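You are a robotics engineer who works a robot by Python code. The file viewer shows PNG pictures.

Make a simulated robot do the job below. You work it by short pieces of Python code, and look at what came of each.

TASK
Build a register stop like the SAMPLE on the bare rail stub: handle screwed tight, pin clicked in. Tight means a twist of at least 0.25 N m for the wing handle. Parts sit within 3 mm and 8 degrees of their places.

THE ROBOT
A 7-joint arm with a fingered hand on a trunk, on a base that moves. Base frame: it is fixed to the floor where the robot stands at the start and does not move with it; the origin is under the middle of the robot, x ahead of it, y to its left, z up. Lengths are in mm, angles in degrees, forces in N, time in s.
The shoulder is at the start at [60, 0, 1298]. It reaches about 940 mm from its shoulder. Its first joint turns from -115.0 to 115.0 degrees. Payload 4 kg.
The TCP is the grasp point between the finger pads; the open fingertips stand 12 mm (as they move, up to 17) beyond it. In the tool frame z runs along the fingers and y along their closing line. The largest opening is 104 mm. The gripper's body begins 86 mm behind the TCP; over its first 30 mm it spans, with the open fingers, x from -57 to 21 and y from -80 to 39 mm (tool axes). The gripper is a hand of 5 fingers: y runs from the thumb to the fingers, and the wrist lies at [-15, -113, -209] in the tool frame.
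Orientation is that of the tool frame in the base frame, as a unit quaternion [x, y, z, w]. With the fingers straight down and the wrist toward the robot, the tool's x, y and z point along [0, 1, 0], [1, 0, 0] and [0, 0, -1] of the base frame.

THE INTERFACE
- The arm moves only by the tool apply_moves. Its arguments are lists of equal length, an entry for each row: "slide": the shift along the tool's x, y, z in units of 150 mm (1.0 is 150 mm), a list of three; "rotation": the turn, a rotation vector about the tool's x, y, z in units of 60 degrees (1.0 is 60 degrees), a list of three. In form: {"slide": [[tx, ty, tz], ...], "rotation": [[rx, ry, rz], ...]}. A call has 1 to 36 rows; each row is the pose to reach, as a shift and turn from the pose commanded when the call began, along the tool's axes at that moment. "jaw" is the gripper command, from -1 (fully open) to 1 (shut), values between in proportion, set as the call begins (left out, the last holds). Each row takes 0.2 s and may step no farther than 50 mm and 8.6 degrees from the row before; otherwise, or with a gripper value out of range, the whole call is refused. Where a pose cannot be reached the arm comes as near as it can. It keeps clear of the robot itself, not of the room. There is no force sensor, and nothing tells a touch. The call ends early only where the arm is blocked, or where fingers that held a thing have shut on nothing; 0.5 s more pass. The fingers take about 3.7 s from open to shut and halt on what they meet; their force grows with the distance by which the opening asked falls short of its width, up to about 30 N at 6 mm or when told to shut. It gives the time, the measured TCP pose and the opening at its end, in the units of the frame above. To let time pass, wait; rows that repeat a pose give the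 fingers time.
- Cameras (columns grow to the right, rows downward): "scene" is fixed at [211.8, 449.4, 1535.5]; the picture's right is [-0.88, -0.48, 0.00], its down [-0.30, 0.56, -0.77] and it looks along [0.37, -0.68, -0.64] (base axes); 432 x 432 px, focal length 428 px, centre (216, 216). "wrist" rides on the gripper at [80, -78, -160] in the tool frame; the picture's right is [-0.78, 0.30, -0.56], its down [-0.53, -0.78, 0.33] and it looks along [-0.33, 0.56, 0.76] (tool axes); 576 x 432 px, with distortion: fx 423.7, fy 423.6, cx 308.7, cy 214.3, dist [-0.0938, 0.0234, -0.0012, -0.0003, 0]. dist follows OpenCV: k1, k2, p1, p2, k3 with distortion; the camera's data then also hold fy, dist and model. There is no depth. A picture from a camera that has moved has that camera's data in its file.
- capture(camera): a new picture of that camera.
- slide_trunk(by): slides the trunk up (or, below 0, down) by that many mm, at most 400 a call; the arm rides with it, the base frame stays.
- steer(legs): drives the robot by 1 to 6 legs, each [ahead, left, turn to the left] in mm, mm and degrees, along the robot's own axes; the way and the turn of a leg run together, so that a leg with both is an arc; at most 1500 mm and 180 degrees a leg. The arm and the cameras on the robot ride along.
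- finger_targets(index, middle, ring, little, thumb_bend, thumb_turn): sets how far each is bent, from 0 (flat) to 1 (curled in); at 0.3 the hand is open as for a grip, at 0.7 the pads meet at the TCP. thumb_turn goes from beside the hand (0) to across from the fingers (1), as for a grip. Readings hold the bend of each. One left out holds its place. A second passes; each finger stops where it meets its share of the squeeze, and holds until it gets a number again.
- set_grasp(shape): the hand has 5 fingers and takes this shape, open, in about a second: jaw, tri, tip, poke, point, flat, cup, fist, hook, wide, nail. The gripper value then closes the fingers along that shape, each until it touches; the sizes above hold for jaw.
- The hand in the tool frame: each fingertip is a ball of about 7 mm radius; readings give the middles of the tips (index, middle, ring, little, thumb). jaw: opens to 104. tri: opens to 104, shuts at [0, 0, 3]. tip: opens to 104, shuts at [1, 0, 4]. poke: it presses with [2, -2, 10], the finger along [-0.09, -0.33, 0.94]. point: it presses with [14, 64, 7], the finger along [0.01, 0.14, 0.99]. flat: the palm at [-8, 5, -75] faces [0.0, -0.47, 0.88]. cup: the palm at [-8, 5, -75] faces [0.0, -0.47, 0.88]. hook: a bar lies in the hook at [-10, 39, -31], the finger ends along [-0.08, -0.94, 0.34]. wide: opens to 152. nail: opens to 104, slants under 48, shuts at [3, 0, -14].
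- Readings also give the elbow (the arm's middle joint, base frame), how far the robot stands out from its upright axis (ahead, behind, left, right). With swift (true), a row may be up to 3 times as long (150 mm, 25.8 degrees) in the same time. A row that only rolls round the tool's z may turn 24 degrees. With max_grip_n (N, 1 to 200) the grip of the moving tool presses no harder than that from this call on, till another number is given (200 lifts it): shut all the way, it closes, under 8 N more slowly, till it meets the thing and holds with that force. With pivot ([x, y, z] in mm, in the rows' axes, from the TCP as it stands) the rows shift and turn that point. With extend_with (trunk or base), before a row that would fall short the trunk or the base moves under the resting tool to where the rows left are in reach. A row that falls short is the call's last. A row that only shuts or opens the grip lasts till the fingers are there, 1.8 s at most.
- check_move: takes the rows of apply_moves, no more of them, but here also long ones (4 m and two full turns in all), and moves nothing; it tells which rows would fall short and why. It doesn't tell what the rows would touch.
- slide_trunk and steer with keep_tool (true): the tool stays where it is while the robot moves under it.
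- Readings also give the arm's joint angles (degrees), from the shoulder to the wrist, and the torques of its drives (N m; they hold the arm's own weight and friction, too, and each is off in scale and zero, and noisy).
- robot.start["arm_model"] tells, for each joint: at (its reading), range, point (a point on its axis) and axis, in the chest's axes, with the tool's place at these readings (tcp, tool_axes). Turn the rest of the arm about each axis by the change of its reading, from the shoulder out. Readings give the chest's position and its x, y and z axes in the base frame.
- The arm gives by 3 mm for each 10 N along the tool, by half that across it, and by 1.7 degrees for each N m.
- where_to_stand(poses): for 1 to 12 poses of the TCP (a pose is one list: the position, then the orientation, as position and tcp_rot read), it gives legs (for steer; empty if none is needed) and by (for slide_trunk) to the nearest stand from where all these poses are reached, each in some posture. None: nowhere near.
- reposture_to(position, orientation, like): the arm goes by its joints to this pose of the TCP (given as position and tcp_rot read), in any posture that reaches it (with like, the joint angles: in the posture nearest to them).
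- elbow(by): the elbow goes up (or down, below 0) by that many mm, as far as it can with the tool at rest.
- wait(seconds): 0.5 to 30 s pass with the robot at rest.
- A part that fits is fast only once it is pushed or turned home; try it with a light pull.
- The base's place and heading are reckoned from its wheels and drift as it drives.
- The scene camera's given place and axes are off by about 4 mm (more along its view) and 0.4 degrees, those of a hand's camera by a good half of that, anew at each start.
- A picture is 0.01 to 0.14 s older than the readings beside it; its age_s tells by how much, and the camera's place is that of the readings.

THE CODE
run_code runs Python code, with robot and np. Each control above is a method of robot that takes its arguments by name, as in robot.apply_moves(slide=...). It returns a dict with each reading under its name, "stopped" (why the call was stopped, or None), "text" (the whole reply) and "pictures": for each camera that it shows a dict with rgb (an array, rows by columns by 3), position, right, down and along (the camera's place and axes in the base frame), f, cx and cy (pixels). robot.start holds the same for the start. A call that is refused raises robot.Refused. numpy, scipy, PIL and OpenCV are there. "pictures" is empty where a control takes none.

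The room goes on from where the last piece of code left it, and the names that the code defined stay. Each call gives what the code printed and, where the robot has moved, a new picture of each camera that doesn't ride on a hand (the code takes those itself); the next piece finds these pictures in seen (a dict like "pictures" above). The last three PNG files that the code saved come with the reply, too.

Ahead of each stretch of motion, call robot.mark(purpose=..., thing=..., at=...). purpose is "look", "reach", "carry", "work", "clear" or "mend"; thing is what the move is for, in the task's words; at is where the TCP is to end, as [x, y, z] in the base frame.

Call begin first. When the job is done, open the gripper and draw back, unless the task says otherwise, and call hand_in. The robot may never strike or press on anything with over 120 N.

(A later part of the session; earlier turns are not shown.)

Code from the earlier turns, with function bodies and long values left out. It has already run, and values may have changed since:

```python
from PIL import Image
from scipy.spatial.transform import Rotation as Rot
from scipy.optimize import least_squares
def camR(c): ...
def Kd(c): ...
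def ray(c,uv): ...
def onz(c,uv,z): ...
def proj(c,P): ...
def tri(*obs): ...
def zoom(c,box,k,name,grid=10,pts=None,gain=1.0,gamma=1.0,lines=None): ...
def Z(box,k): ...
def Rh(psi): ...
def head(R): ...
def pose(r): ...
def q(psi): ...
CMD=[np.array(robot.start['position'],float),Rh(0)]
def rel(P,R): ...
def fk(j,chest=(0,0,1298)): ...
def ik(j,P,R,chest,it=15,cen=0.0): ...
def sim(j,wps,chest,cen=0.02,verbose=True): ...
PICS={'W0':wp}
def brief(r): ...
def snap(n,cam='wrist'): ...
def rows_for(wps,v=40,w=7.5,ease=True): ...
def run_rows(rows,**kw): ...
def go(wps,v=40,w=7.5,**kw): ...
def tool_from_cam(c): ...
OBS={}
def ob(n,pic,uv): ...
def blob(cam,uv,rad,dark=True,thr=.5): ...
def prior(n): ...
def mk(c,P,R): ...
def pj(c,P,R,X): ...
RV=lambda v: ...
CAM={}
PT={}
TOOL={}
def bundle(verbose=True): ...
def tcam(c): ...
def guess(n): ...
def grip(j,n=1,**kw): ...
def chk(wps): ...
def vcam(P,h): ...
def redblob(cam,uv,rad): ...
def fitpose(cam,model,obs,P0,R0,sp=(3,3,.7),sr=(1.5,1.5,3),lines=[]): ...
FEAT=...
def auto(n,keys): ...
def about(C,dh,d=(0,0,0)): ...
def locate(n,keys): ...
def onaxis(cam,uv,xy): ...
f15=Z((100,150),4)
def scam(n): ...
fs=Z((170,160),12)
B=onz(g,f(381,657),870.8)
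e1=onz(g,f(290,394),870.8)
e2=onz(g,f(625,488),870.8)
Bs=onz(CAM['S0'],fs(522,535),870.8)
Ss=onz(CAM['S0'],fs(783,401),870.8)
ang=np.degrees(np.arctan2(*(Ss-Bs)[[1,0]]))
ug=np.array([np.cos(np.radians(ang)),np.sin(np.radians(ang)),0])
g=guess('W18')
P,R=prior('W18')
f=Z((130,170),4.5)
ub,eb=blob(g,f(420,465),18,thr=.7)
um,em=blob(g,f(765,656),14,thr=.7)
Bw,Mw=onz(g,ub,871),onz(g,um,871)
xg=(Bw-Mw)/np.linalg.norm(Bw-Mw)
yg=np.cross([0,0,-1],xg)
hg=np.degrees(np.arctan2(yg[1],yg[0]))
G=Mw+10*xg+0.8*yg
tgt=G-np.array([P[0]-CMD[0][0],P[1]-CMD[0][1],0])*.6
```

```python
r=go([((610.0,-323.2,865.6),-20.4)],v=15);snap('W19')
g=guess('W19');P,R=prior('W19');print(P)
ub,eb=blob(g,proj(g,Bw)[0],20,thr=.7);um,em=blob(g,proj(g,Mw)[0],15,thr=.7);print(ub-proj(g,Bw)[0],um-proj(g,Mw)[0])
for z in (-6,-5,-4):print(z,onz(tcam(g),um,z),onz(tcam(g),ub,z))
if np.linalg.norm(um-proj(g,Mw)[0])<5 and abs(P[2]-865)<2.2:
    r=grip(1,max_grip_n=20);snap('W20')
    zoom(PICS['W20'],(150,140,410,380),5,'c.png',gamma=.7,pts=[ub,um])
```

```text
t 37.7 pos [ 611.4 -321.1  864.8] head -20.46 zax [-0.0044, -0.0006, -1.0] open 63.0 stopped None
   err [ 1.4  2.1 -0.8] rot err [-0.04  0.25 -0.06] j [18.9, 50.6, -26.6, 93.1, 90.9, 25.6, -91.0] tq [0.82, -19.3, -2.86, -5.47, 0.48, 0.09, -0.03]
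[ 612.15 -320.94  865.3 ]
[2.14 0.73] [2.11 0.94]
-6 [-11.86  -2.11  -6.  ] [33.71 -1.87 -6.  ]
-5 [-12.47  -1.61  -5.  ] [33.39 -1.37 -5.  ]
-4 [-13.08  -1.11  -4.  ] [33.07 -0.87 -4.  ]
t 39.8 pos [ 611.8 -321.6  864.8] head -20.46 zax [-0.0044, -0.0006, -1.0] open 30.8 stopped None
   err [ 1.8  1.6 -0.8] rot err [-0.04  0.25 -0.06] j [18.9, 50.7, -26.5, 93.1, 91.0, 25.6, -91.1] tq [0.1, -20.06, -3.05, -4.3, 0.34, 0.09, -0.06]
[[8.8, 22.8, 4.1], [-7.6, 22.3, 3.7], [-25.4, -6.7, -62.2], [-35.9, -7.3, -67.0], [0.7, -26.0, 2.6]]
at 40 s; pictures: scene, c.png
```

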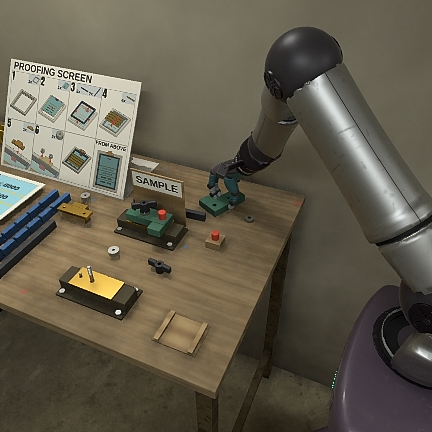

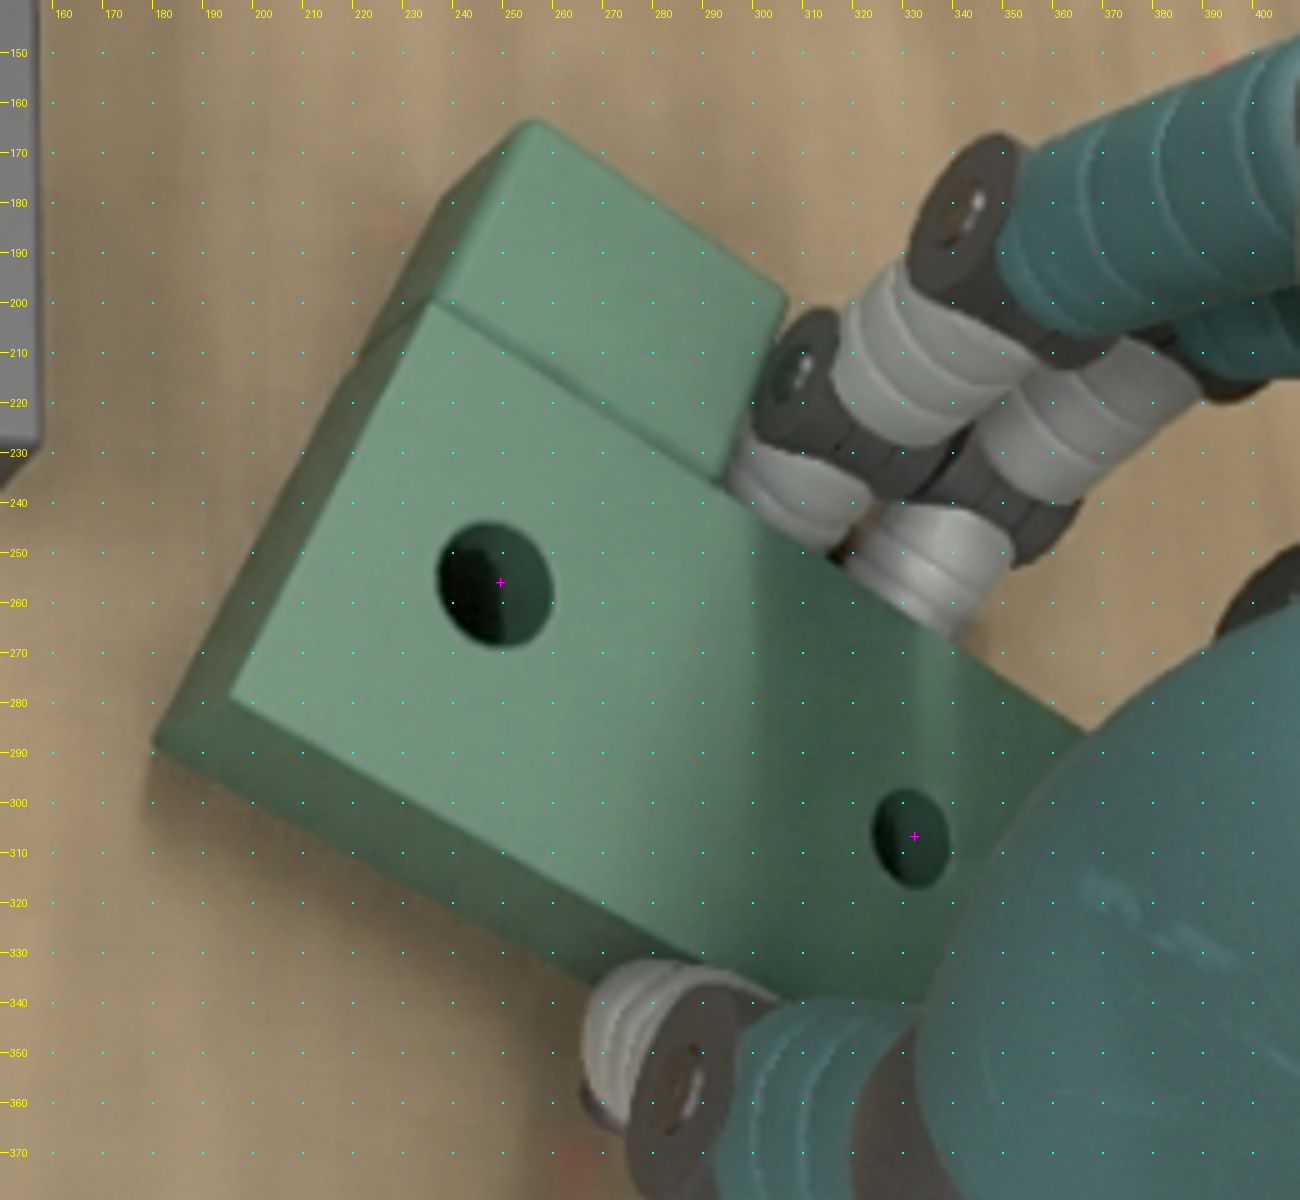

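```python
path=[((600,-310,935),-17),((562,-230,968),0),((565,-130,970),28),((610,-20,962),65),((650,25,955),85)]
t=chk([((610,-323,890),-20.4)]+path+[((697.8,63,948),95),((697.8,63,900),95)]);print(t)
if t.startswith('every'):
    robot.mark(purpose='carry',thing='green stop block',at=[697.8,63.7,900.5])
    r=go([((610,-323.2,892),-20.4)],v=12);snap('W21')
    d=blob(PICS['W21'],(248.6,256.4),20,thr=.7)[0]-blob(PICS['W20'],(248.6,256.4),20,thr=.7)[0];print('shift in hand',d)
    if np.linalg.norm(d)<6:
        r=go(path);snap('W22');print(r['fingertips'])
        Image.fromarray(PICS['W22']['rgb']).resize((1152,864),Image.LANCZOS).save('b.png')
    else: Image.fromarray(PICS['W21']['rgb']).resize((1152,864),Image.LANCZOS).save('b.png')
```

```text
every row is in reach
fingertips at the last pose, as now bent (base frame): [[687.0, 87.0, 896.0], [704.0, 88.0, 896.0], [724.0, 60.0, 962.0], [735.0, 60.0, 967.0], [700.0, 38.0, 897.0]]
t 41.0 pos [ 611.  -321.2  891.1] head -20.36 zax [-0.0044, -0.0006, -1.0] open 30.1 stopped None
   err [ 1.   2.  -0.9] rot err [-0.04  0.25  0.04] j [17.5, 47.7, -28.7, 93.4, 84.8, 26.9, -84.9] tq [-0.05, -24.06, -4.36, -7.93, 0.83, 0.07, 0.09]
shift in hand [-1.32  1.29]
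t 45.4 pos [653.   26.5 953.4] head 84.96 zax [-0.0001, -0.002, -1.0] open 30.3 stopped None
   err [ 3.   1.5 -1.6] rot err [-0.11  0.   -0.04] j [0.9, 45.6, -13.4, 78.0, 49.9, 70.9, -118.9] tq [0.73, -24.04, -0.87, -8.12, 1.43, 0.98, 0.04]
[[8.3, 23.6, 4.2], [-9.4, 22.1, 4.2], [-25.3, -4.1, -65.7], [-36.8, -4.8, -71.5], [0.7, -27.1, 3.0]]
at 45 s; pictures: scene, b.png
```

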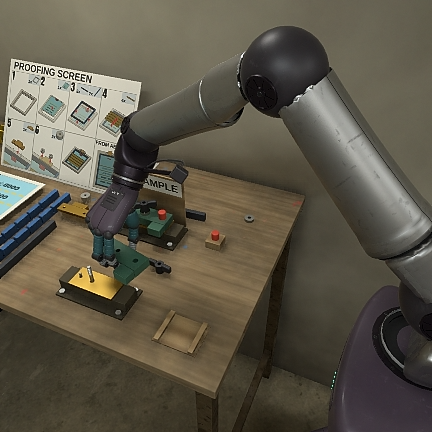

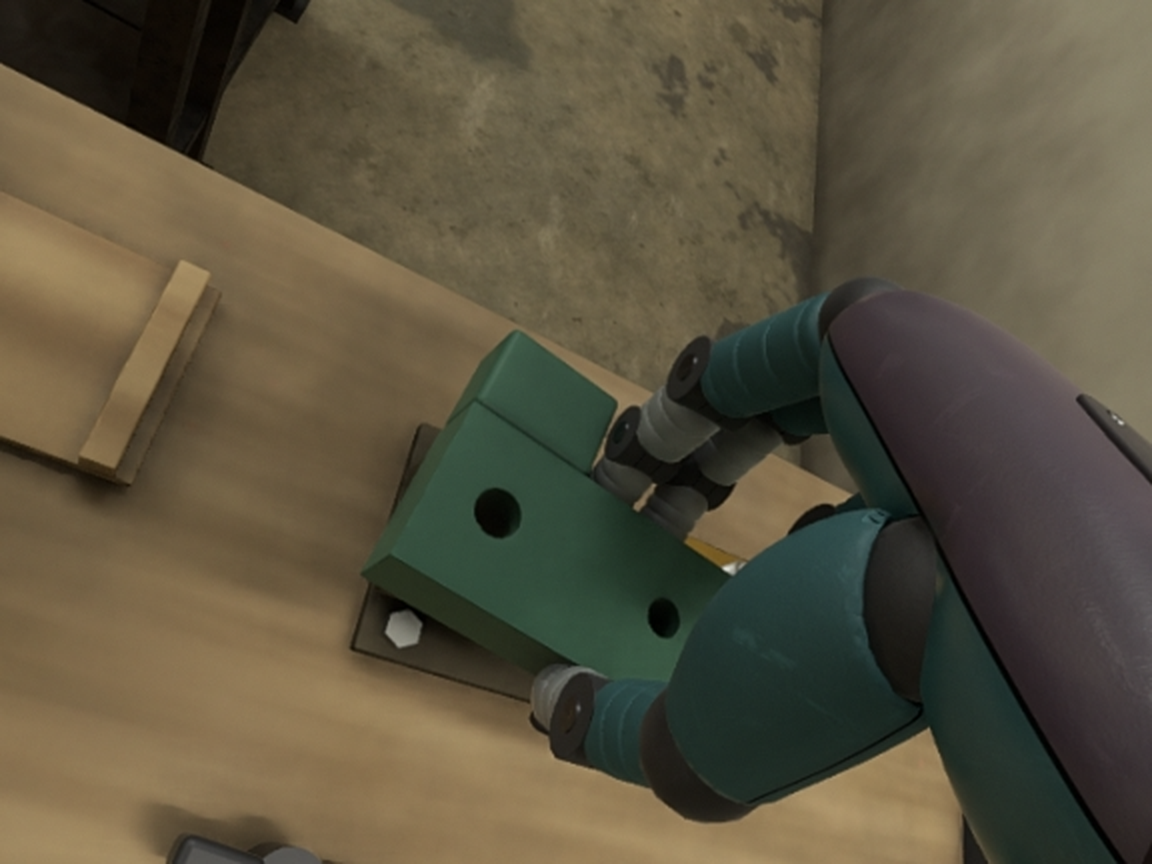

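```python
from scipy.ndimage import map_coordinates,gaussian_filter1d
def seg(A,B,n=14):
    A,B=np.array(A,float),np.array(B,float);t=np.linspace(0,1,n)[:,None];return A+(B-A)*t,np.tile((B-A)/np.linalg.norm(B-A),(n,1))
def circ(C,r_,a0=0,a1=345,n=24):
    t=np.radians(np.linspace(a0,a1,n));return np.array(C)+r_*np.c_[np.cos(t),np.sin(t),0*t],np.c_[-np.sin(t),np.cos(t),0*t]
def edgefit(cams,model,x0,sig,ranges=(4,2.5,1.5),gmin=1.2,show=None,box=None,k=5):
    if isinstance(cams,dict):cams=[cams]
    x0=np.array(x0,float);x=x0.copy();sig=np.array(sig,float)
    ims=[255*(cm['rgb']/255.)**.8 for cm in cams]
    def pts(x,i):
        E=model(x) if len(cams)==1 else model(x,i);return np.vstack([e[0] for e in E]),np.vstack([e[1] for e in E]),np.concatenate([[j]*len(e[0]) for j,e in enumerate(E)])
    CP=[(np.array(cm['position']),camR(cm)) for cm in cams]
    for rg in ranges:
        D=[]
        for i,cm in enumerate(cams):
            X,T,lab=pts(x,i);u=pj(cm,*CP[i],X);t=pj(cm,*CP[i],X+T*.1)-u;t/=np.linalg.norm(t,axis=1)[:,None];nn=np.c_[-t[:,1],t[:,0]]
            s_=np.arange(-rg-2,rg+2.01,.1);pr=0
            for o in (-1,0,1):
                Q=u[:,None]+nn[:,None]*s_[None,:,None]+t[:,None]*o
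                pr=pr+np.stack([map_coordinates(ims[i][...,ch],[Q[...,1],Q[...,0]],order=1,mode='nearest') for ch in range(3)],-1)/3
            gr=np.linalg.norm(gaussian_filter1d(pr,6,axis=1,order=1),axis=2)*10;m=np.abs(s_)<=rg;gr=gr[:,m];j=gr.argmax(1)
            ok=(j>0)&(j<m.sum()-1)&(gr.max(1)>gmin);D.append((u+nn*s_[m][j][:,None],nn,ok,lab))
        def res(x):
            o=[(x-x0)/sig]
            for i,cm in enumerate(cams):
                U,nn,ok,lab=D[i];e=(((pj(cm,*CP[i],pts(x,i)[0])-U)*nn).sum(1)/.4)[ok];o.append(np.sign(e)*np.sqrt(2*np.log1p(e*e/2)))
            return np.concatenate(o)
        so=least_squares(res,x,x_scale=sig);x=so.x
    sd=np.sqrt(np.diag(np.linalg.inv(so.jac.T@so.jac)));print('x',x,'sd',sd)
    for i,cm in enumerate(cams):
        U,nn,ok,lab=D[i];u=pj(cm,*CP[i],pts(x,i)[0]);e=((u-U)*nn).sum(1)
        print('  used',ok.sum(),'/',len(ok),'med|e| %.2f'%np.median(abs(e[ok])),[round(float(np.median(e[ok&(lab==j)])),1) if (ok&(lab==j)).any() else None for j in range(lab.max()+1)])
        if show and i==0:zoom(cm,box,k,show,gamma=.7,lines=[u[lab==j] for j in range(lab.max()+1)])
    return x
def tf(E,P,R): return [(X@R.T+P,T@R.T) for X,T in E]
def gmodel(d):
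    L,Wn,Wf,H,ly,lx,rb,rm=d
    return [seg((-5,-Wn,0),(59,-Wn,0),20),seg((L,-17,0),(L,17,0)),seg((-26,Wf,0),(-12,Wf,0),8),seg((8,-Wn,H),(59,-Wn,H),16),seg((L,-17,H),(L,17,H)),seg((34,ly,.5),(58,ly,.5),10),seg((lx,30,.5),(lx,41,.5),5),circ((46,0,0),rb),circ((0,0,0),rm)]
x=edgefit([tcam(PICS['W19']),tcam(PICS['W18'])],lambda x,i:tf(gmodel(x[12:]),x[6*i:6*i+3],RV(x[6*i+3:6*i+6])),[-12.6,-1.5,-4.8,0,0,.3, -12.8,-.8,24,0,0,-1, 62,20,20,20,43,30.8,5.5,4.55],[2,2,2,.2,.2,2]*2+[1]*8)
GD=x[12:]
def gfit(n,x0,**kw): return edgefit(tcam(PICS[n]),lambda x:tf(gmodel(GD),x[:3],RV(x[3:])),x0,[2,2,1.5,2,2,2],**kw)
x20=gfit('W20',x[:6]);x21=gfit('W21',x20);x22=gfit('W22',x21,show='a.png',box=(150,140,410,380))
```

```text
x [-12.71  -1.36  -4.89  -0.14   0.11   0.15 -13.17  -0.74  24.31   0.11   0.12  -1.08  61.9   19.94  19.91  19.69  43.67  30.7    5.42   4.47] sd [0.11 0.12 0.23 0.14 0.13 0.08 0.11 0.12 0.28 0.15 0.13 0.08 0.06 0.05 0.1  0.19 0.11 0.12 0.03 0.03]
  used 132 / 135 med|e| 0.09 [-0.0, -0.0, -0.1, -0.1, 0.0, 0.0, -0.1, 0.0, -0.0]
  used 135 / 135 med|e| 0.09 [-0.0, 0.0, -0.0, -0.0, -0.0, 0.0, 0.9, -0.0, -0.0]
x [-12.32  -1.86  -4.94  -0.09   0.14   0.07] sd [0.05 0.07 0.14 0.12 0.13 0.08]
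  used 129 / 135 med|e| 0.09 [-0.0, -0.0, -0.3, 0.0, -0.0, 0.0, 0.1, 0.0, 0.0]
x [-12.36  -1.85  -4.63   0.31  -0.83  -0.27] sd [0.05 0.07 0.14 0.13 0.13 0.08]
  used 124 / 135 med|e| 0.10 [0.0, 0.0, 0.0, -0.1, 0.0, 0.1, -0.4, 0.1, -0.0]
x [-12.43  -2.51  -4.84   0.49  -0.85   1.66] sd [0.05 0.08 0.14 0.13 0.14 0.08]
  used 126 / 135 med|e| 0.11 [0.0, 0.0, -0.2, -0.1, 0.2, 0.1, -0.5, -0.0, -0.0]
at 45 s; pictures: a.png
```

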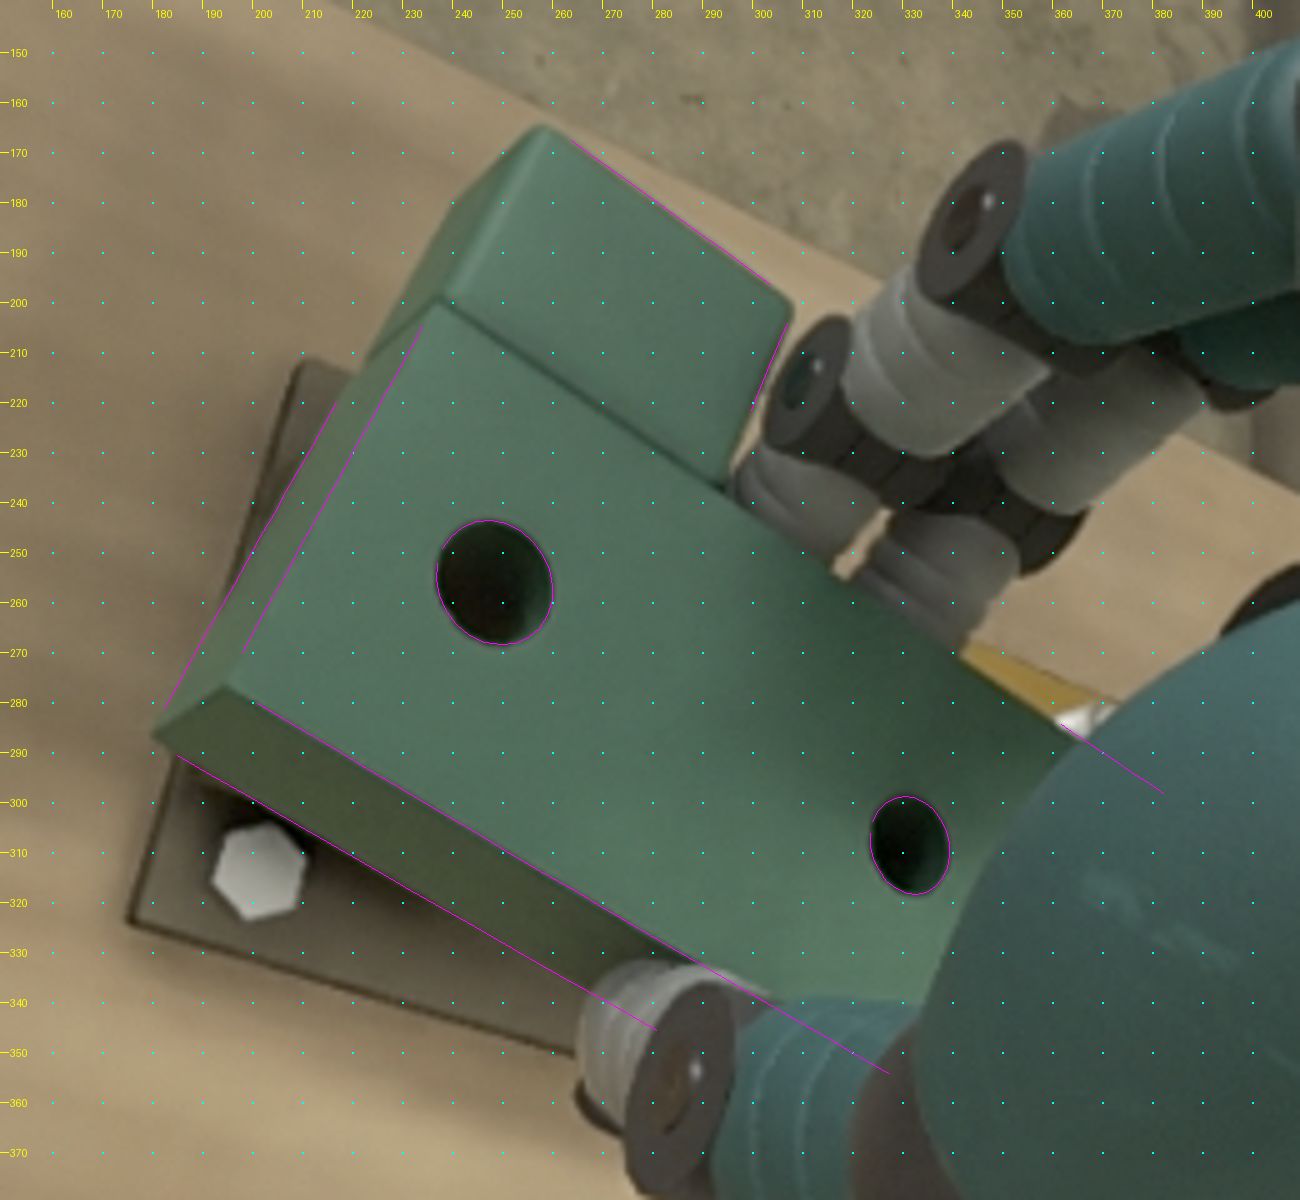

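```python
RAILH=4.9
def toolfor(x,Pobj,Robj):
    R=Robj@RV(x[3:6]).T;return np.array(Pobj)-R@x[:3],R
ST=PT['stud'].copy()
P,R=toolfor(x22,[ST[0],ST[1],951],Rh(90+RAILH));print(P,head(R))
r=go([(P-[1.2,1.2,-1.0],R)],v=25);snap('W23');snap('S23','scene')
x23=gfit('W23',x22)
P,R=locate('W23',['bolt2','bolt4'])
def greport(x,P,R):
    Ro=R@RV(x[3:6]);Po=P+R@x[:3];print('mid bottom',Po+Ro@[0,0,20],'stud',PT['stud'],'\nsmall bottom',Po+Ro@[-28,0,20],'dowel',PT['dowel'],'rot err',np.degrees(Rot.from_matrix(Ro@Rh(90+RAILH).T).as_rotvec()));return Po,Ro
Po,Ro=greport(x23,P,R)
Image.fromarray(PICS['W23']['rgb']).resize((1152,864),Image.LANCZOS).save('b.png')
zoom(scam('S23'),(50,210,160,325),10,'a.png',gamma=.7,pts=proj(CAM['S0'],[PT['stud'],PT['dowel']]+[Po+Ro@v for v in [(46,0,0),(62,-20,0),(62,-20,20),(-42,20,20),(-42,20,0)]]))
```

```text
[697.52  64.23 946.37] 96.56058178253379
t 46.8 pos [698.1  65.4 946.8] head 96.65 zax [-0.0166, 0.0091, -0.9998] open 30.0 stopped None
   err [ 1.78  2.37 -0.57] rot err [0.12 0.05 0.09] j [-0.6, 56.4, -10.5, 58.6, 45.9, 80.5, -116.5] tq [0.21, -27.73, -0.37, -8.19, 1.5, 0.8, 0.08]
x [-12.79  -2.42  -4.73   0.43  -0.8    1.29] sd [0.05 0.08 0.14 0.13 0.13 0.08]
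  used 127 / 135 med|e| 0.10 [-0.0, 0.0, 0.5, -0.1, 0.1, 0.0, -0.4, -0.0, -0.0]
bolt2 [101.48 320.86] [0.37 1.07] [20.93 22.34] True
bolt4 [160.62 227.58] [ 3.61 -1.16] [11.05 18.99] False
tool W23 [697.97  65.92 947.29] head 96.57 corr [-0.42  0.29  0.04  0.01  0.01 -0.01] cost 0.6
mid bottom [711.    64.99 931.79] stud [710.23  63.12 925.88] 
small bottom [738.88  67.58 931.75] dowel [738.15  65.58 896.46] rot err [0.15 0.1  0.39]
at 47 s; pictures: scene, b.png, a.png
```

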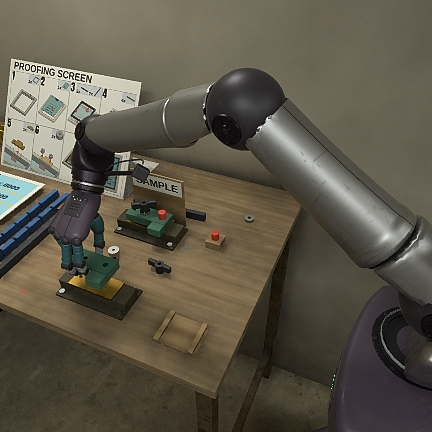

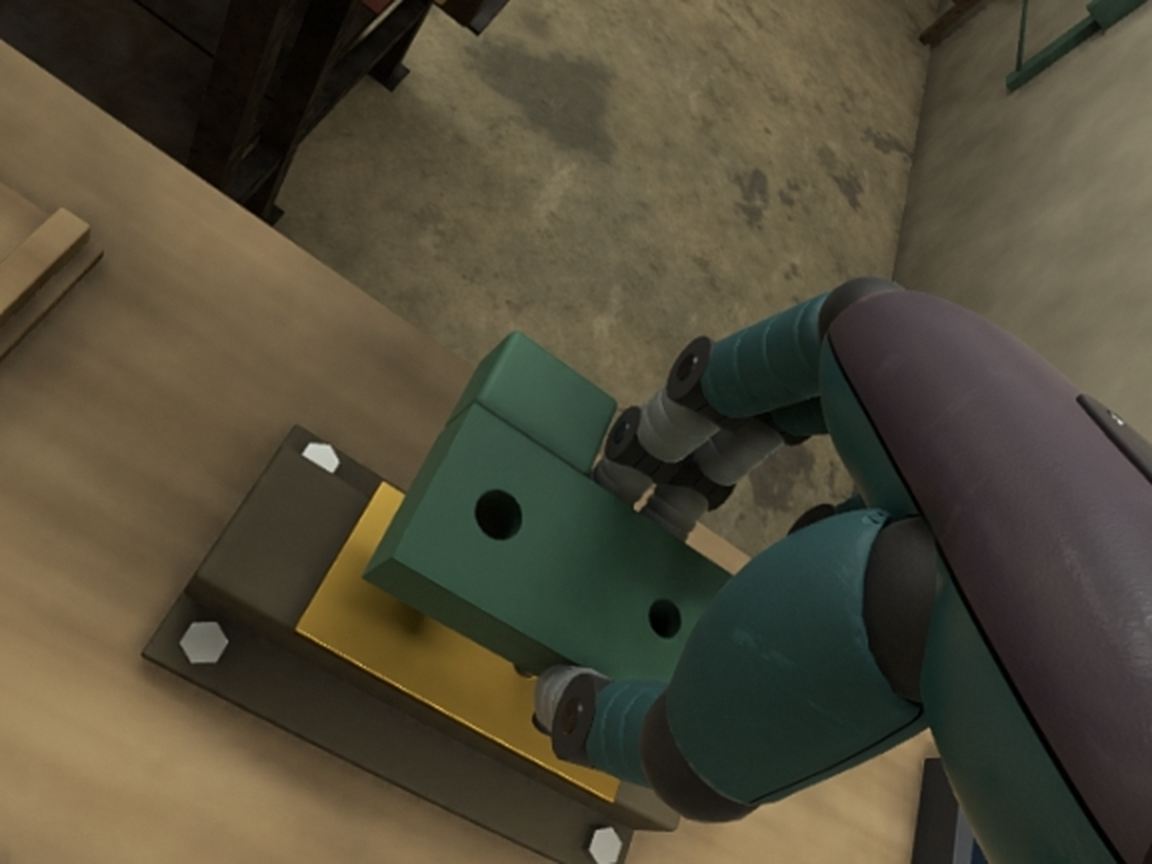

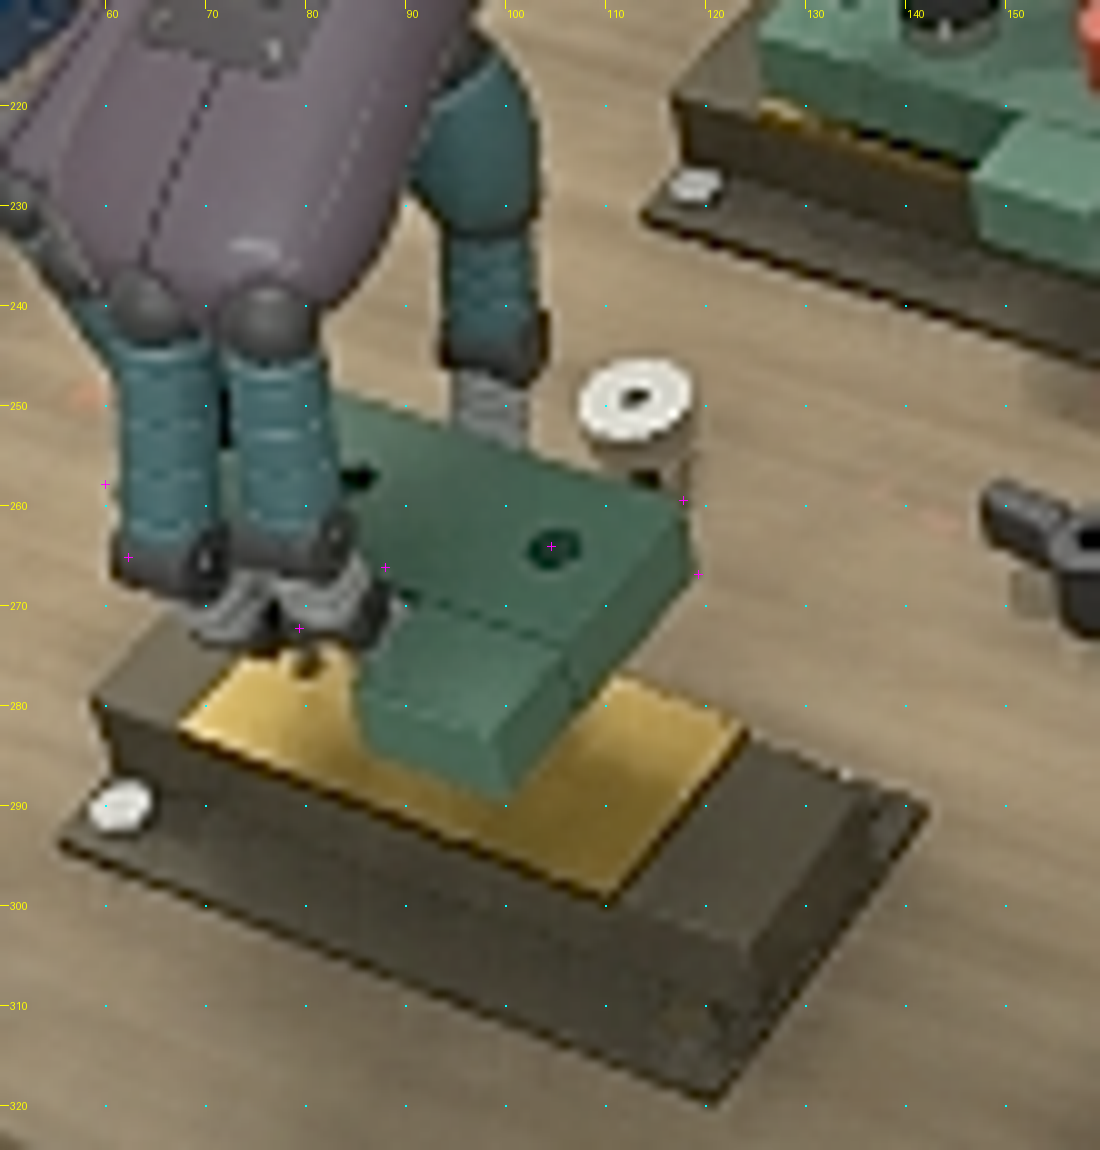

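```python
PT['bolt1']=PT['bolt2']+PT['bolt3']-PT['bolt4'];FEAT['bolt1']=(9,False);FEAT['bolt2']=(19,False)
def blobpad(cam,uv,rad,dark=True,thr=.5):
    p,ev=blob0({'rgb':np.pad(cam['rgb'],((30,30),(30,30),(0,0)),mode='edge')},np.array(uv)+30,rad,dark,thr);return p-30,ev
if 'blob0' not in globals(): blob0=blob
blob=blobpad;FEAT['bolt1']=(14,False)
auto('W23',['bolt1','bolt2']);auto('W22',['bolt2'])
auto('W16',['bolt3','nut','sbolt3','shandle','handle','spot1','spot2'])
ob('stud','W14',Z((170,180),6)(880,563));ob('stud','W15',f15(965,444));ob('dowel','W15',f15(583,378))
for k in ['W12','W13']:OBS['bolt4'].pop(k,None)
bundle()
PT['bolt1']=PT['bolt2']+PT['bolt3']-PT['bolt4']
for k in ['stud','dowel','bolt1','bolt2','bolt3','bolt4']:print(k,PT[k])
print(onz(CAM['W23'],OBS['bolt1']['W23'],861.5))
Po,Ro=greport(x23,*TOOL['W23'])
ur=np.array([np.cos(np.radians(RAILH)),np.sin(np.radians(RAILH)),0]);vr=np.array([-ur[1],ur[0],0])
def rail(u,v,z): return np.array([PT['stud'][0],PT['stud'][1],z])+u*ur+v*vr
zoom(CAM['W23'],(60,200,350,432),4.5,'a.png',gamma=.7,pts=proj(CAM['W23'],[PT['bolt1'],PT['bolt2'],PT['bolt4'],rail(-62,24,885),rail(-62,-24,885),rail(42,-24,885)]),lines=[proj(CAM['W23'],circ(rail(0,0,885),4.5)[0])])
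```

```text
bolt1 [302.34 424.55] [-0.8   2.44] [14.23 23.61] True
bolt2 [101.47 320.86] [0.36 1.07] [20.71 22.02] True
bolt2 [200.51 315.76] [-1.06  3.33] [12.88 17.97] True
bolt3 [ 96.72 314.21] [-1.47  0.88] [18.6 22.4] True
nut [249.11 159.63] [-0.02 -0.44] [6.26 8.34] True
sbolt3 [247.5   77.06] [-0.13 -0.73] [ 9.59 14.32] True
shandle [370.45  45.36] [ 0.36 -0.65] [ 4.9  10.49] True
handle [374.88 244.19] [ 0.65 -0.03] [6.58 9.69] True
spot1 [48.92 95.28] [-1.09 -0.87] None True
spot2 [127.12  62.57] [-0.66 -1.03] None True
cost 51.7 dof 209 handeye [ 1.8  -0.61  0.1  -0.03 -0.06  0.04] sd [0.5  0.38 1.89 0.08 0.07 0.06]
S0 [-0.46  5.8  -0.48  0.   -0.03  0.09] rms 0.14 worst rail4 [0.23 0.42]
W0 [ 0.15 -0.05  0.56 -0.02  0.02  0.02] rms 0.12 worst blk2 [-0.35  0.16]
W1 [-0.05 -0.33  0.04 -0.04 -0.   -0.03] rms 0.05 worst washer [0.04 0.08]
W10 [-0.14  0.3   0.45 -0.01 -0.06 -0.02] rms 0.33 worst bolt3 [-0.83 -0.44]
W11 [-0.02  0.35  0.28  0.05  0.04  0.01] rms 0.19 worst bolt3 [-0.45  0.31]
W12 [ 0.26  0.48 -0.13  0.02 -0.01 -0.01] rms 0.08 worst handle [-0.03  0.16]
W13 [-0.2  -0.24 -0.08 -0.02  0.   -0.03] rms 0.08 worst shandle [ 0.18 -0.07]
W14 [-0.18 -0.42  0.1  -0.04 -0.04 -0.03] rms 0.14 worst stud [-0.06  0.34]
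W15 [ 0.2  -0.22 -0.03 -0.01  0.01  0.04] rms 0.10 worst dowel [-0.13  0.23]
W16 [-0.05 -0.25 -0.76  0.03  0.02  0.01] rms 0.08 worst handle [-0.16  0.03]
W2 [ 0.13  0.42 -0.01  0.02 -0.    0.03] rms 0.07 worst g c2 [-0.22  0.05]
W22 [ 0.03  1.23  0.34  0.04  0.   -0.01] rms 0.21 worst bolt2 [ 0.11 -0.27]
W23 [-0.1  -0.2  -0.04 -0.01  0.    0.  ] rms 0.03 worst bolt2 [-0.04  0.02]
W3 [-0.72 -0.06  0.22  0.02  0.02  0.02] rms 0.17 worst st1 [-0.81  0.09]
W4 [ 0.62 -0.3  -0.58 -0.03  0.01  0.  ] rms 0.15 worst st2 [-0.09 -0.36]
W5 [-0.04 -0.84  0.27 -0.    0.   -0.02] rms 0.12 worst st2 [-0.22  0.36]
W6 [ 0.25  0.05 -0.14 -0.01 -0.01  0.02] rms 0.12 worst st1 [0.23 0.12]
stud [710.55  62.93 925.58]
dowel [738.47  65.44 896.26]
bolt1 [772.13  36.78 860.21]
bolt2 [636.32  25.14 861.02]
bolt3 [765.52  99.4  861.17]
bolt4 [629.7   87.76 861.99]
[772.05  36.31 861.5 ]
mid bottom [711.32  64.51 931.71] stud [710.55  62.93 925.58] 
small bottom [739.2   67.1  931.67] dowel [738.47  65.44 896.26] rot err [0.14 0.09 0.4 ]
at 47 s; pictures: a.png
```

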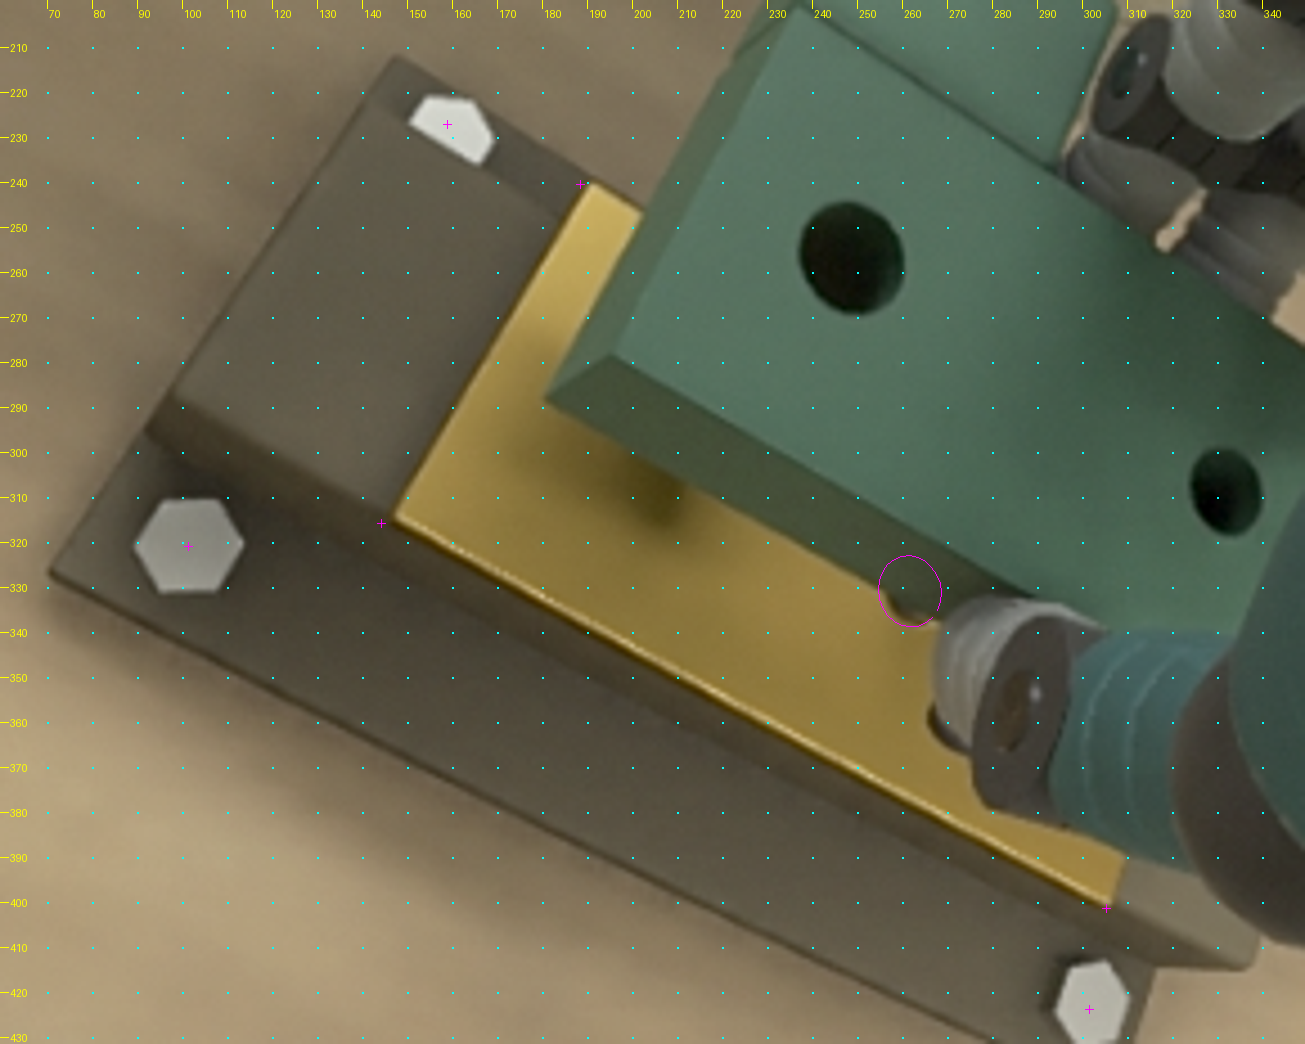

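```python
del OBS['bolt2']['W22']
x23=gfit('W23',x23);Po,Ro=greport(x23,*TOOL['W23'])
e=PT['stud']-(Po+Ro@[0,0,20])
r=go([about(PT['stud'],-0.3,(e[0]+.1,e[1]+.1,-4.5))]);snap('W24')
x24=gfit('W24',x23);P,R=locate('W24',['bolt2','bolt1']);Po,Ro=greport(x24,P,R)
```

```text
x [-12.87  -2.11  -4.57   0.43  -0.78   1.3 ] sd [0.05 0.08 0.14 0.13 0.13 0.08]
  used 127 / 135 med|e| 0.10 [-0.0, 0.0, 0.6, -0.1, 0.1, 0.0, -0.4, -0.0, -0.1]
mid bottom [711.36  64.83 931.56] stud [710.55  62.93 925.58] 
small bottom [739.24  67.41 931.51] dowel [738.47  65.44 896.26] rot err [0.14 0.11 0.39]
t 47.6 pos [696.7  62.9 941.7] head 96.53 zax [-0.0165, 0.0091, -0.9998] open 29.9 stopped None
   err [ 1.08  1.59 -1.17] rot err [0.12 0.05 0.27] j [-0.3, 56.6, -10.4, 59.2, 45.9, 80.1, -117.2] tq [0.84, -26.93, -0.07, -8.68, 1.51, 0.86, 0.06]
x [-13.27  -1.57  -4.48   0.62  -1.37  -0.75] sd [0.05 0.07 0.14 0.12 0.13 0.08]
  used 129 / 135 med|e| 0.10 [-0.0, 0.0, -0.0, -0.1, 0.1, 0.1, -0.4, -0.0, -0.0]
bolt2 [108.6  316.56] [ 0.01 -0.32] [20.77 22.2 ] True
bolt1 [310.04 419.81] [ 0.29 -1.26] [14.68 18.73] True
tool W24 [697.02  62.46 941.8 ] head 96.46 corr [ 0.18 -0.35 -0.   -0.01  0.01 -0.08] cost 2.4
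mid bottom [710.62  62.37 926.05] stud [710.55  62.93 925.58] 
small bottom [738.4   65.88 926.28] dowel [738.47  65.44 896.26] rot err [ 0.   -0.48  2.31]
at 48 s; pictures: scene
```

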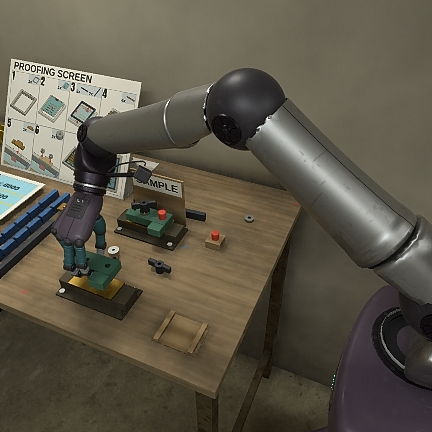

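```python
w1=about(PT['stud'],-1.3,(0,0.3,-2))
r=run_rows([w1]+[(w1[0]+[0,0,-d],w1[1]) for d in (2.5,5)]);snap('W25')
x25=gfit('W25',x24);P,R=locate('W25',['bolt2','bolt1']);Po,Ro=greport(x25,P,R)
if (Po+Ro@[0,0,20])[2]<921:
    r=go([(CMD[0]+[0,0,-20],CMD[1])],v=7);snap('W26')
    x26=gfit('W26',x25);P,R=locate('W26',['bolt2','bolt1']);Po,Ro=greport(x26,P,R)
    Image.fromarray(PICS['W26']['rgb']).resize((1152,864),Image.LANCZOS).save('b.png')
```

```text
t 48.5 pos [697.2  62.6 936.6] head 94.93 zax [-0.0163, 0.0073, -0.9998] open 29.8 stopped None
   err [1.62 0.65 0.73] rot err [-0.01  0.05 -0.03] j [-0.3, 56.5, -10.4, 60.4, 46.4, 78.4, -116.9] tq [0.64, -26.54, 0.0, -7.67, 1.42, 1.0, 0.07]
x [-13.31  -1.39  -4.82   0.93  -3.02  -1.4 ] sd [0.05 0.07 0.14 0.13 0.13 0.08]
  used 126 / 135 med|e| 0.10 [-0.0, 0.0, 0.1, -0.1, 0.0, 0.1, -0.6, -0.0, -0.0]
bolt2 [110.41 319.42] [0.51 1.18] [21.46 22.73] True
bolt1 [317.78 418.36] [1.38 0.43] [14.88 19.16] True
tool W25 [696.7   62.79 935.92] head 94.90 corr [-0.45  0.23 -0.46  0.01  0.04 -0.07] cost 2.8
mid bottom [710.9   62.44 920.53] stud [710.55  62.93 925.58] 
small bottom [738.71  65.52 921.56] dowel [738.47  65.44 896.26] rot err [-0.19 -2.13  1.4 ]
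t 49.7 pos [696.8  63.4 916.8] head 94.93 zax [-0.0163, 0.0073, -0.9998] open 29.8 stopped None
   err [1.22 1.45 0.93] rot err [-0.01  0.05 -0.03] j [0.0, 58.3, -9.8, 60.5, 46.5, 76.8, -118.1] tq [0.59, -26.03, -0.28, -6.81, 1.05, 1.34, 0.15]
x [-13.29  -1.36  -4.91   1.19  -2.43  -1.98] sd [0.05 0.09 0.18 0.13 0.14 0.09]
  used 121 / 135 med|e| 0.11 [-0.1, -0.0, 0.2, -0.0, 0.0, 0.1, -0.5, 0.0, -0.5]
bolt2 [115.68 314.86] [0.35 3.24] [15.59 24.15] True
bolt1 [336.11 417.76] [ 1.85 -0.91] [15.22 20.26] True
tool W26 [697.31  63.15 916.49] head 94.43 corr [-0.48  0.29 -0.19  0.    0.04 -0.56] cost 18.8
mid bottom [711.31  62.6  901.18] stud [710.55  62.93 925.58] 
small bottom [739.12  65.73 901.93] dowel [738.47  65.44 896.26] rot err [-0.54 -1.6   1.52]
at 50 s; pictures: scene, b.png
```

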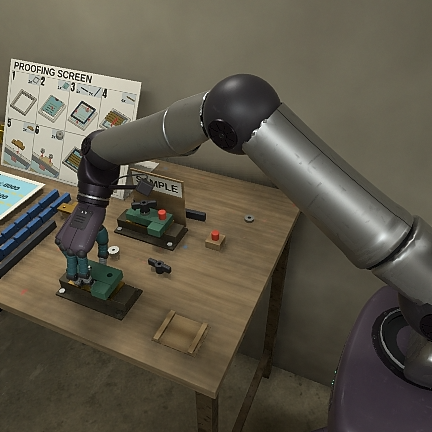

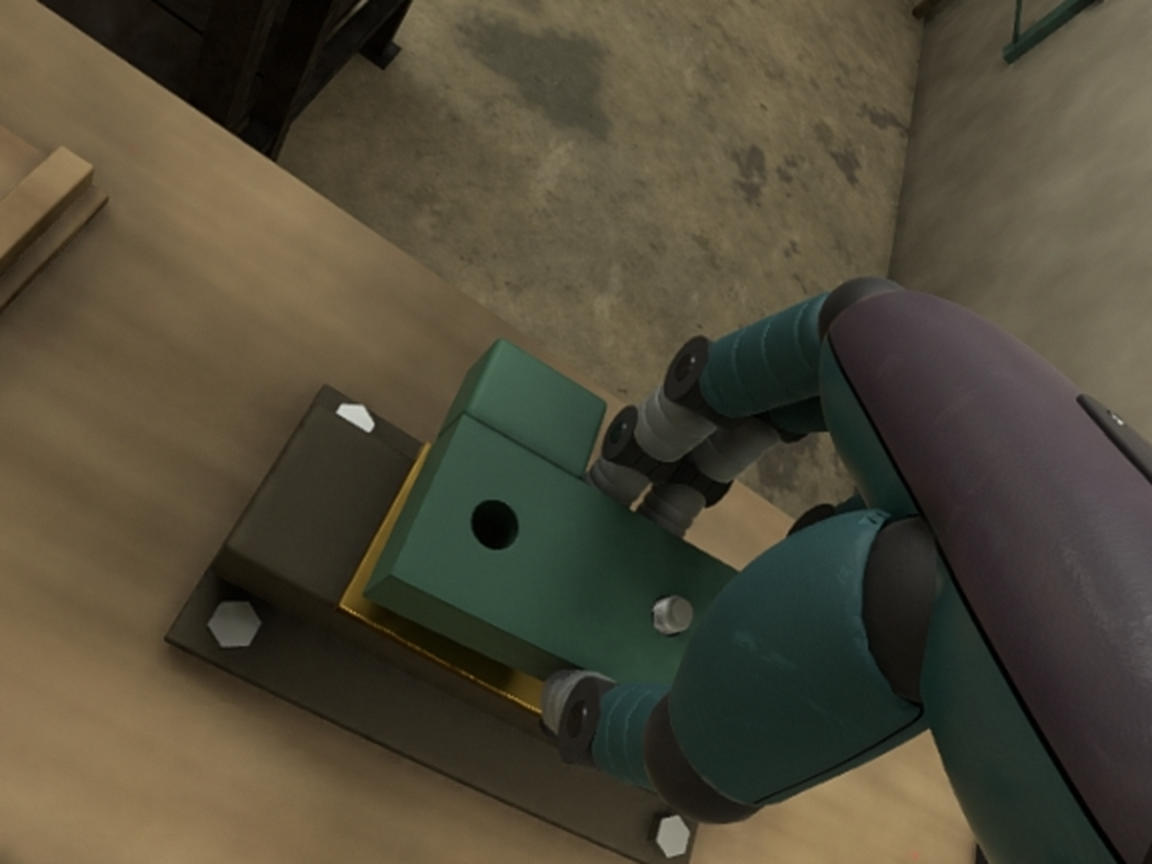

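```python
def about3(C,rv,d=(0,0,0)):
    Rr=RV(rv);C=np.array(C,float);return C+Rr@(CMD[0]-C)+np.array(d),Rr@CMD[1]
w1=about3([710.55,62.93,912],[0.3,1.1,-1.8],(-0.2,0.1,-2))
r=run_rows([w1]+[(w1[0]+[0,0,-d],w1[1]) for d in (2,5,9,12.5,14.7)]);snap('W27')
FEAT['bolt2']=(24,False)
x27=gfit('W27',x26);P,R=locate('W27',['bolt2','bolt1']);Po,Ro=greport(x27,P,R)
Image.fromarray(PICS['W27']['rgb']).resize((1152,864),Image.LANCZOS).save('b.png')
```

```text
t 51.3 pos [698.8  63.6 899.9] head 93.20 zax [-0.0344, 0.013, -0.9993] open 29.8 stopped None
   err [3.36 1.11 0.45] rot err [-0.02  0.01  0.05] j [-0.6, 60.1, -11.1, 60.2, 48.5, 76.1, -117.5] tq [0.64, -24.65, -0.37, -6.44, 0.82, 1.39, 0.17]
x [-12.62  -1.83  -5.17   1.21  -2.09  -0.44] sd [0.06 0.1  0.22 0.13 0.15 0.09]
  used 116 / 135 med|e| 0.13 [0.0, -0.0, 0.1, -0.1, 0.1, 0.1, -0.5, -0.1, 0.2]
bolt2 [117.42 317.35] [-2.95  4.21] [16.35 24.9 ] False
bolt1 [356.52 419.58] [1.26 1.77] [16.49 18.19] True
tool W27 [697.6   64.19 900.3 ] head 93.24 corr [-0.78  0.57 -0.32  0.01  0.02  0.01] cost 2.1
mid bottom [710.53  62.9  885.01] stud [710.55  62.93 925.58] 
small bottom [738.47  64.7  885.08] dowel [738.47  65.44 896.26] rot err [-0.34 -0.18 -1.2 ]
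at 51 s; pictures: scene, b.png
```

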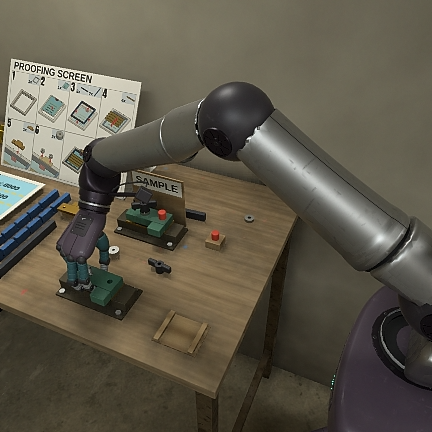

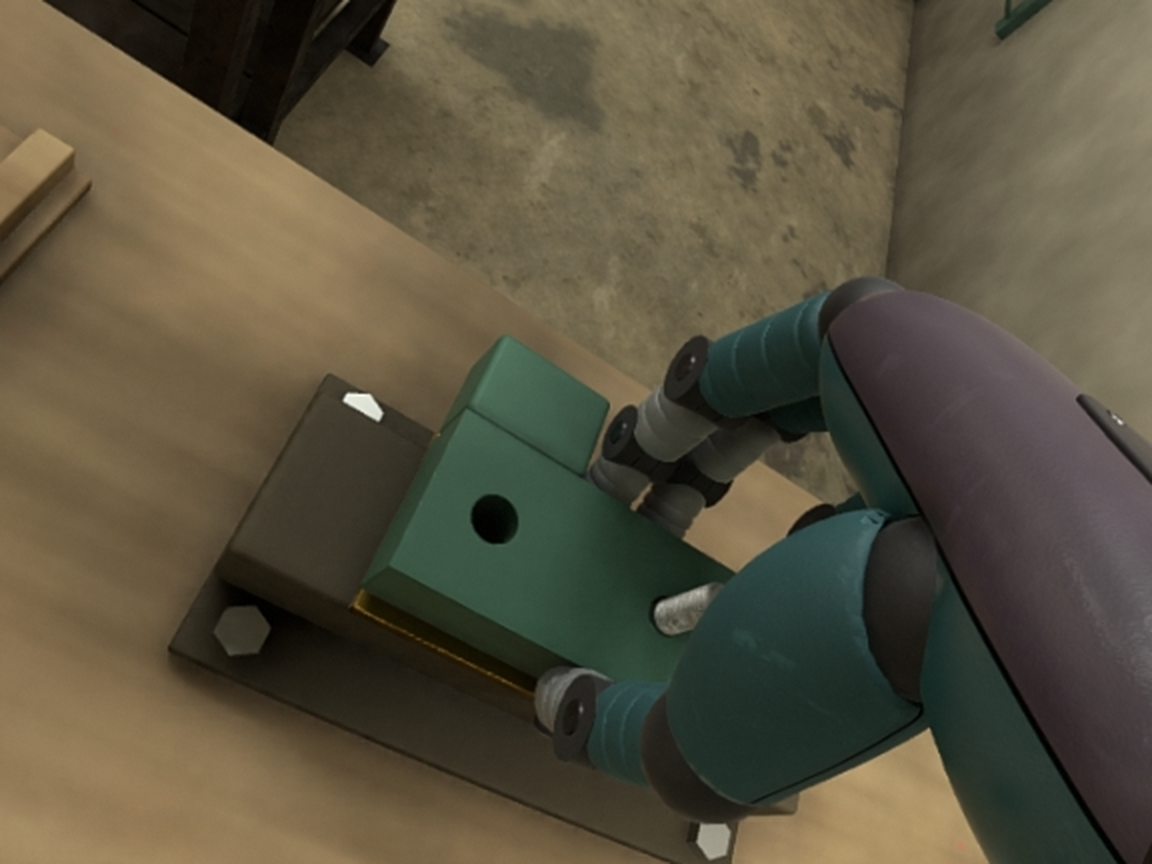

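```python
path=[((600,-50,965),60),((545,-200,945),20),((531,-299,892),-5)]
t=chk([((695.5,62.5,945),93.2)]+path+[((531,-299,862),-5),((531,-299,900),-5),((580,-100,960),15),((710,63,945),35)]);print(t)
if t.startswith('every'):
    robot.mark(purpose='clear',thing='green stop block',at=[695.5,62.5,945])
    r=grip(-0.08)
    r=go([(CMD[0]+[0.5,0,46],CMD[1])],v=25);snap('W28')
    Image.fromarray(PICS['W28']['rgb']).resize((1152,864),Image.LANCZOS).save('a.png')
    robot.mark(purpose='reach',thing='washer',at=[531,-299,862])
    r=go(path,jaw=0.22);snap('W29');snap('S29','scene');print(r['fingertips'])
    Image.fromarray(PICS['W29']['rgb']).resize((1152,864),Image.LANCZOS).save('b.png')
```

```text
every row is in reach
fingertips at the last pose, as now bent (base frame): [[723.0, 84.0, 941.0], [733.0, 71.0, 940.0], [723.0, 41.0, 1010.0], [730.0, 30.0, 1015.0], [688.0, 49.0, 942.0]]
t 52.9 pos [695.7  63.6 899.5] head 93.20 zax [-0.0364, 0.013, -0.9993] open 56.3 stopped None
   err [0.26 1.11 0.05] rot err [-0.02  0.12  0.05] j [-0.5, 60.2, -11.1, 60.3, 48.5, 76.1, -117.5] tq [0.39, -23.46, -0.6, -6.06, 0.76, 0.45, 0.01]
[[9.6, 35.1, 3.9], [-9.0, 35.0, 3.8], [-24.6, -5.1, -55.6], [-36.6, -7.9, -62.6], [0.0, -35.8, 3.3]]
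t 54.0 pos [696.9  64.6 944.2] head 93.20 zax [-0.0364, 0.013, -0.9993] open 56.3 stopped None
   err [ 0.96  2.11 -1.25] rot err [-0.02  0.12  0.05] j [-0.5, 56.3, -11.0, 59.7, 47.1, 79.3, -114.3] tq [0.44, -23.36, -0.51, -6.74, 0.7, 0.49, 0.04]
t 58.2 pos [ 530.6 -297.2  892. ] head -4.78 zax [0.0002, 0.0057, -1.0] open 40.0 stopped None
   err [-0.4  1.8  0. ] rot err [ 0.32 -0.01  0.22] j [25.1, 41.3, -26.4, 105.5, 88.4, 37.8, -111.8] tq [-0.02, -17.63, -2.26, -4.53, 0.57, 0.26, -0.02]
[[9.5, 26.1, 4.7], [-9.4, 27.3, 4.2], [-25.2, -7.1, -55.1], [-36.7, -9.6, -60.4], [-0.4, -28.6, 2.8]]
at 58 s; pictures: scene, a.png, b.png
```

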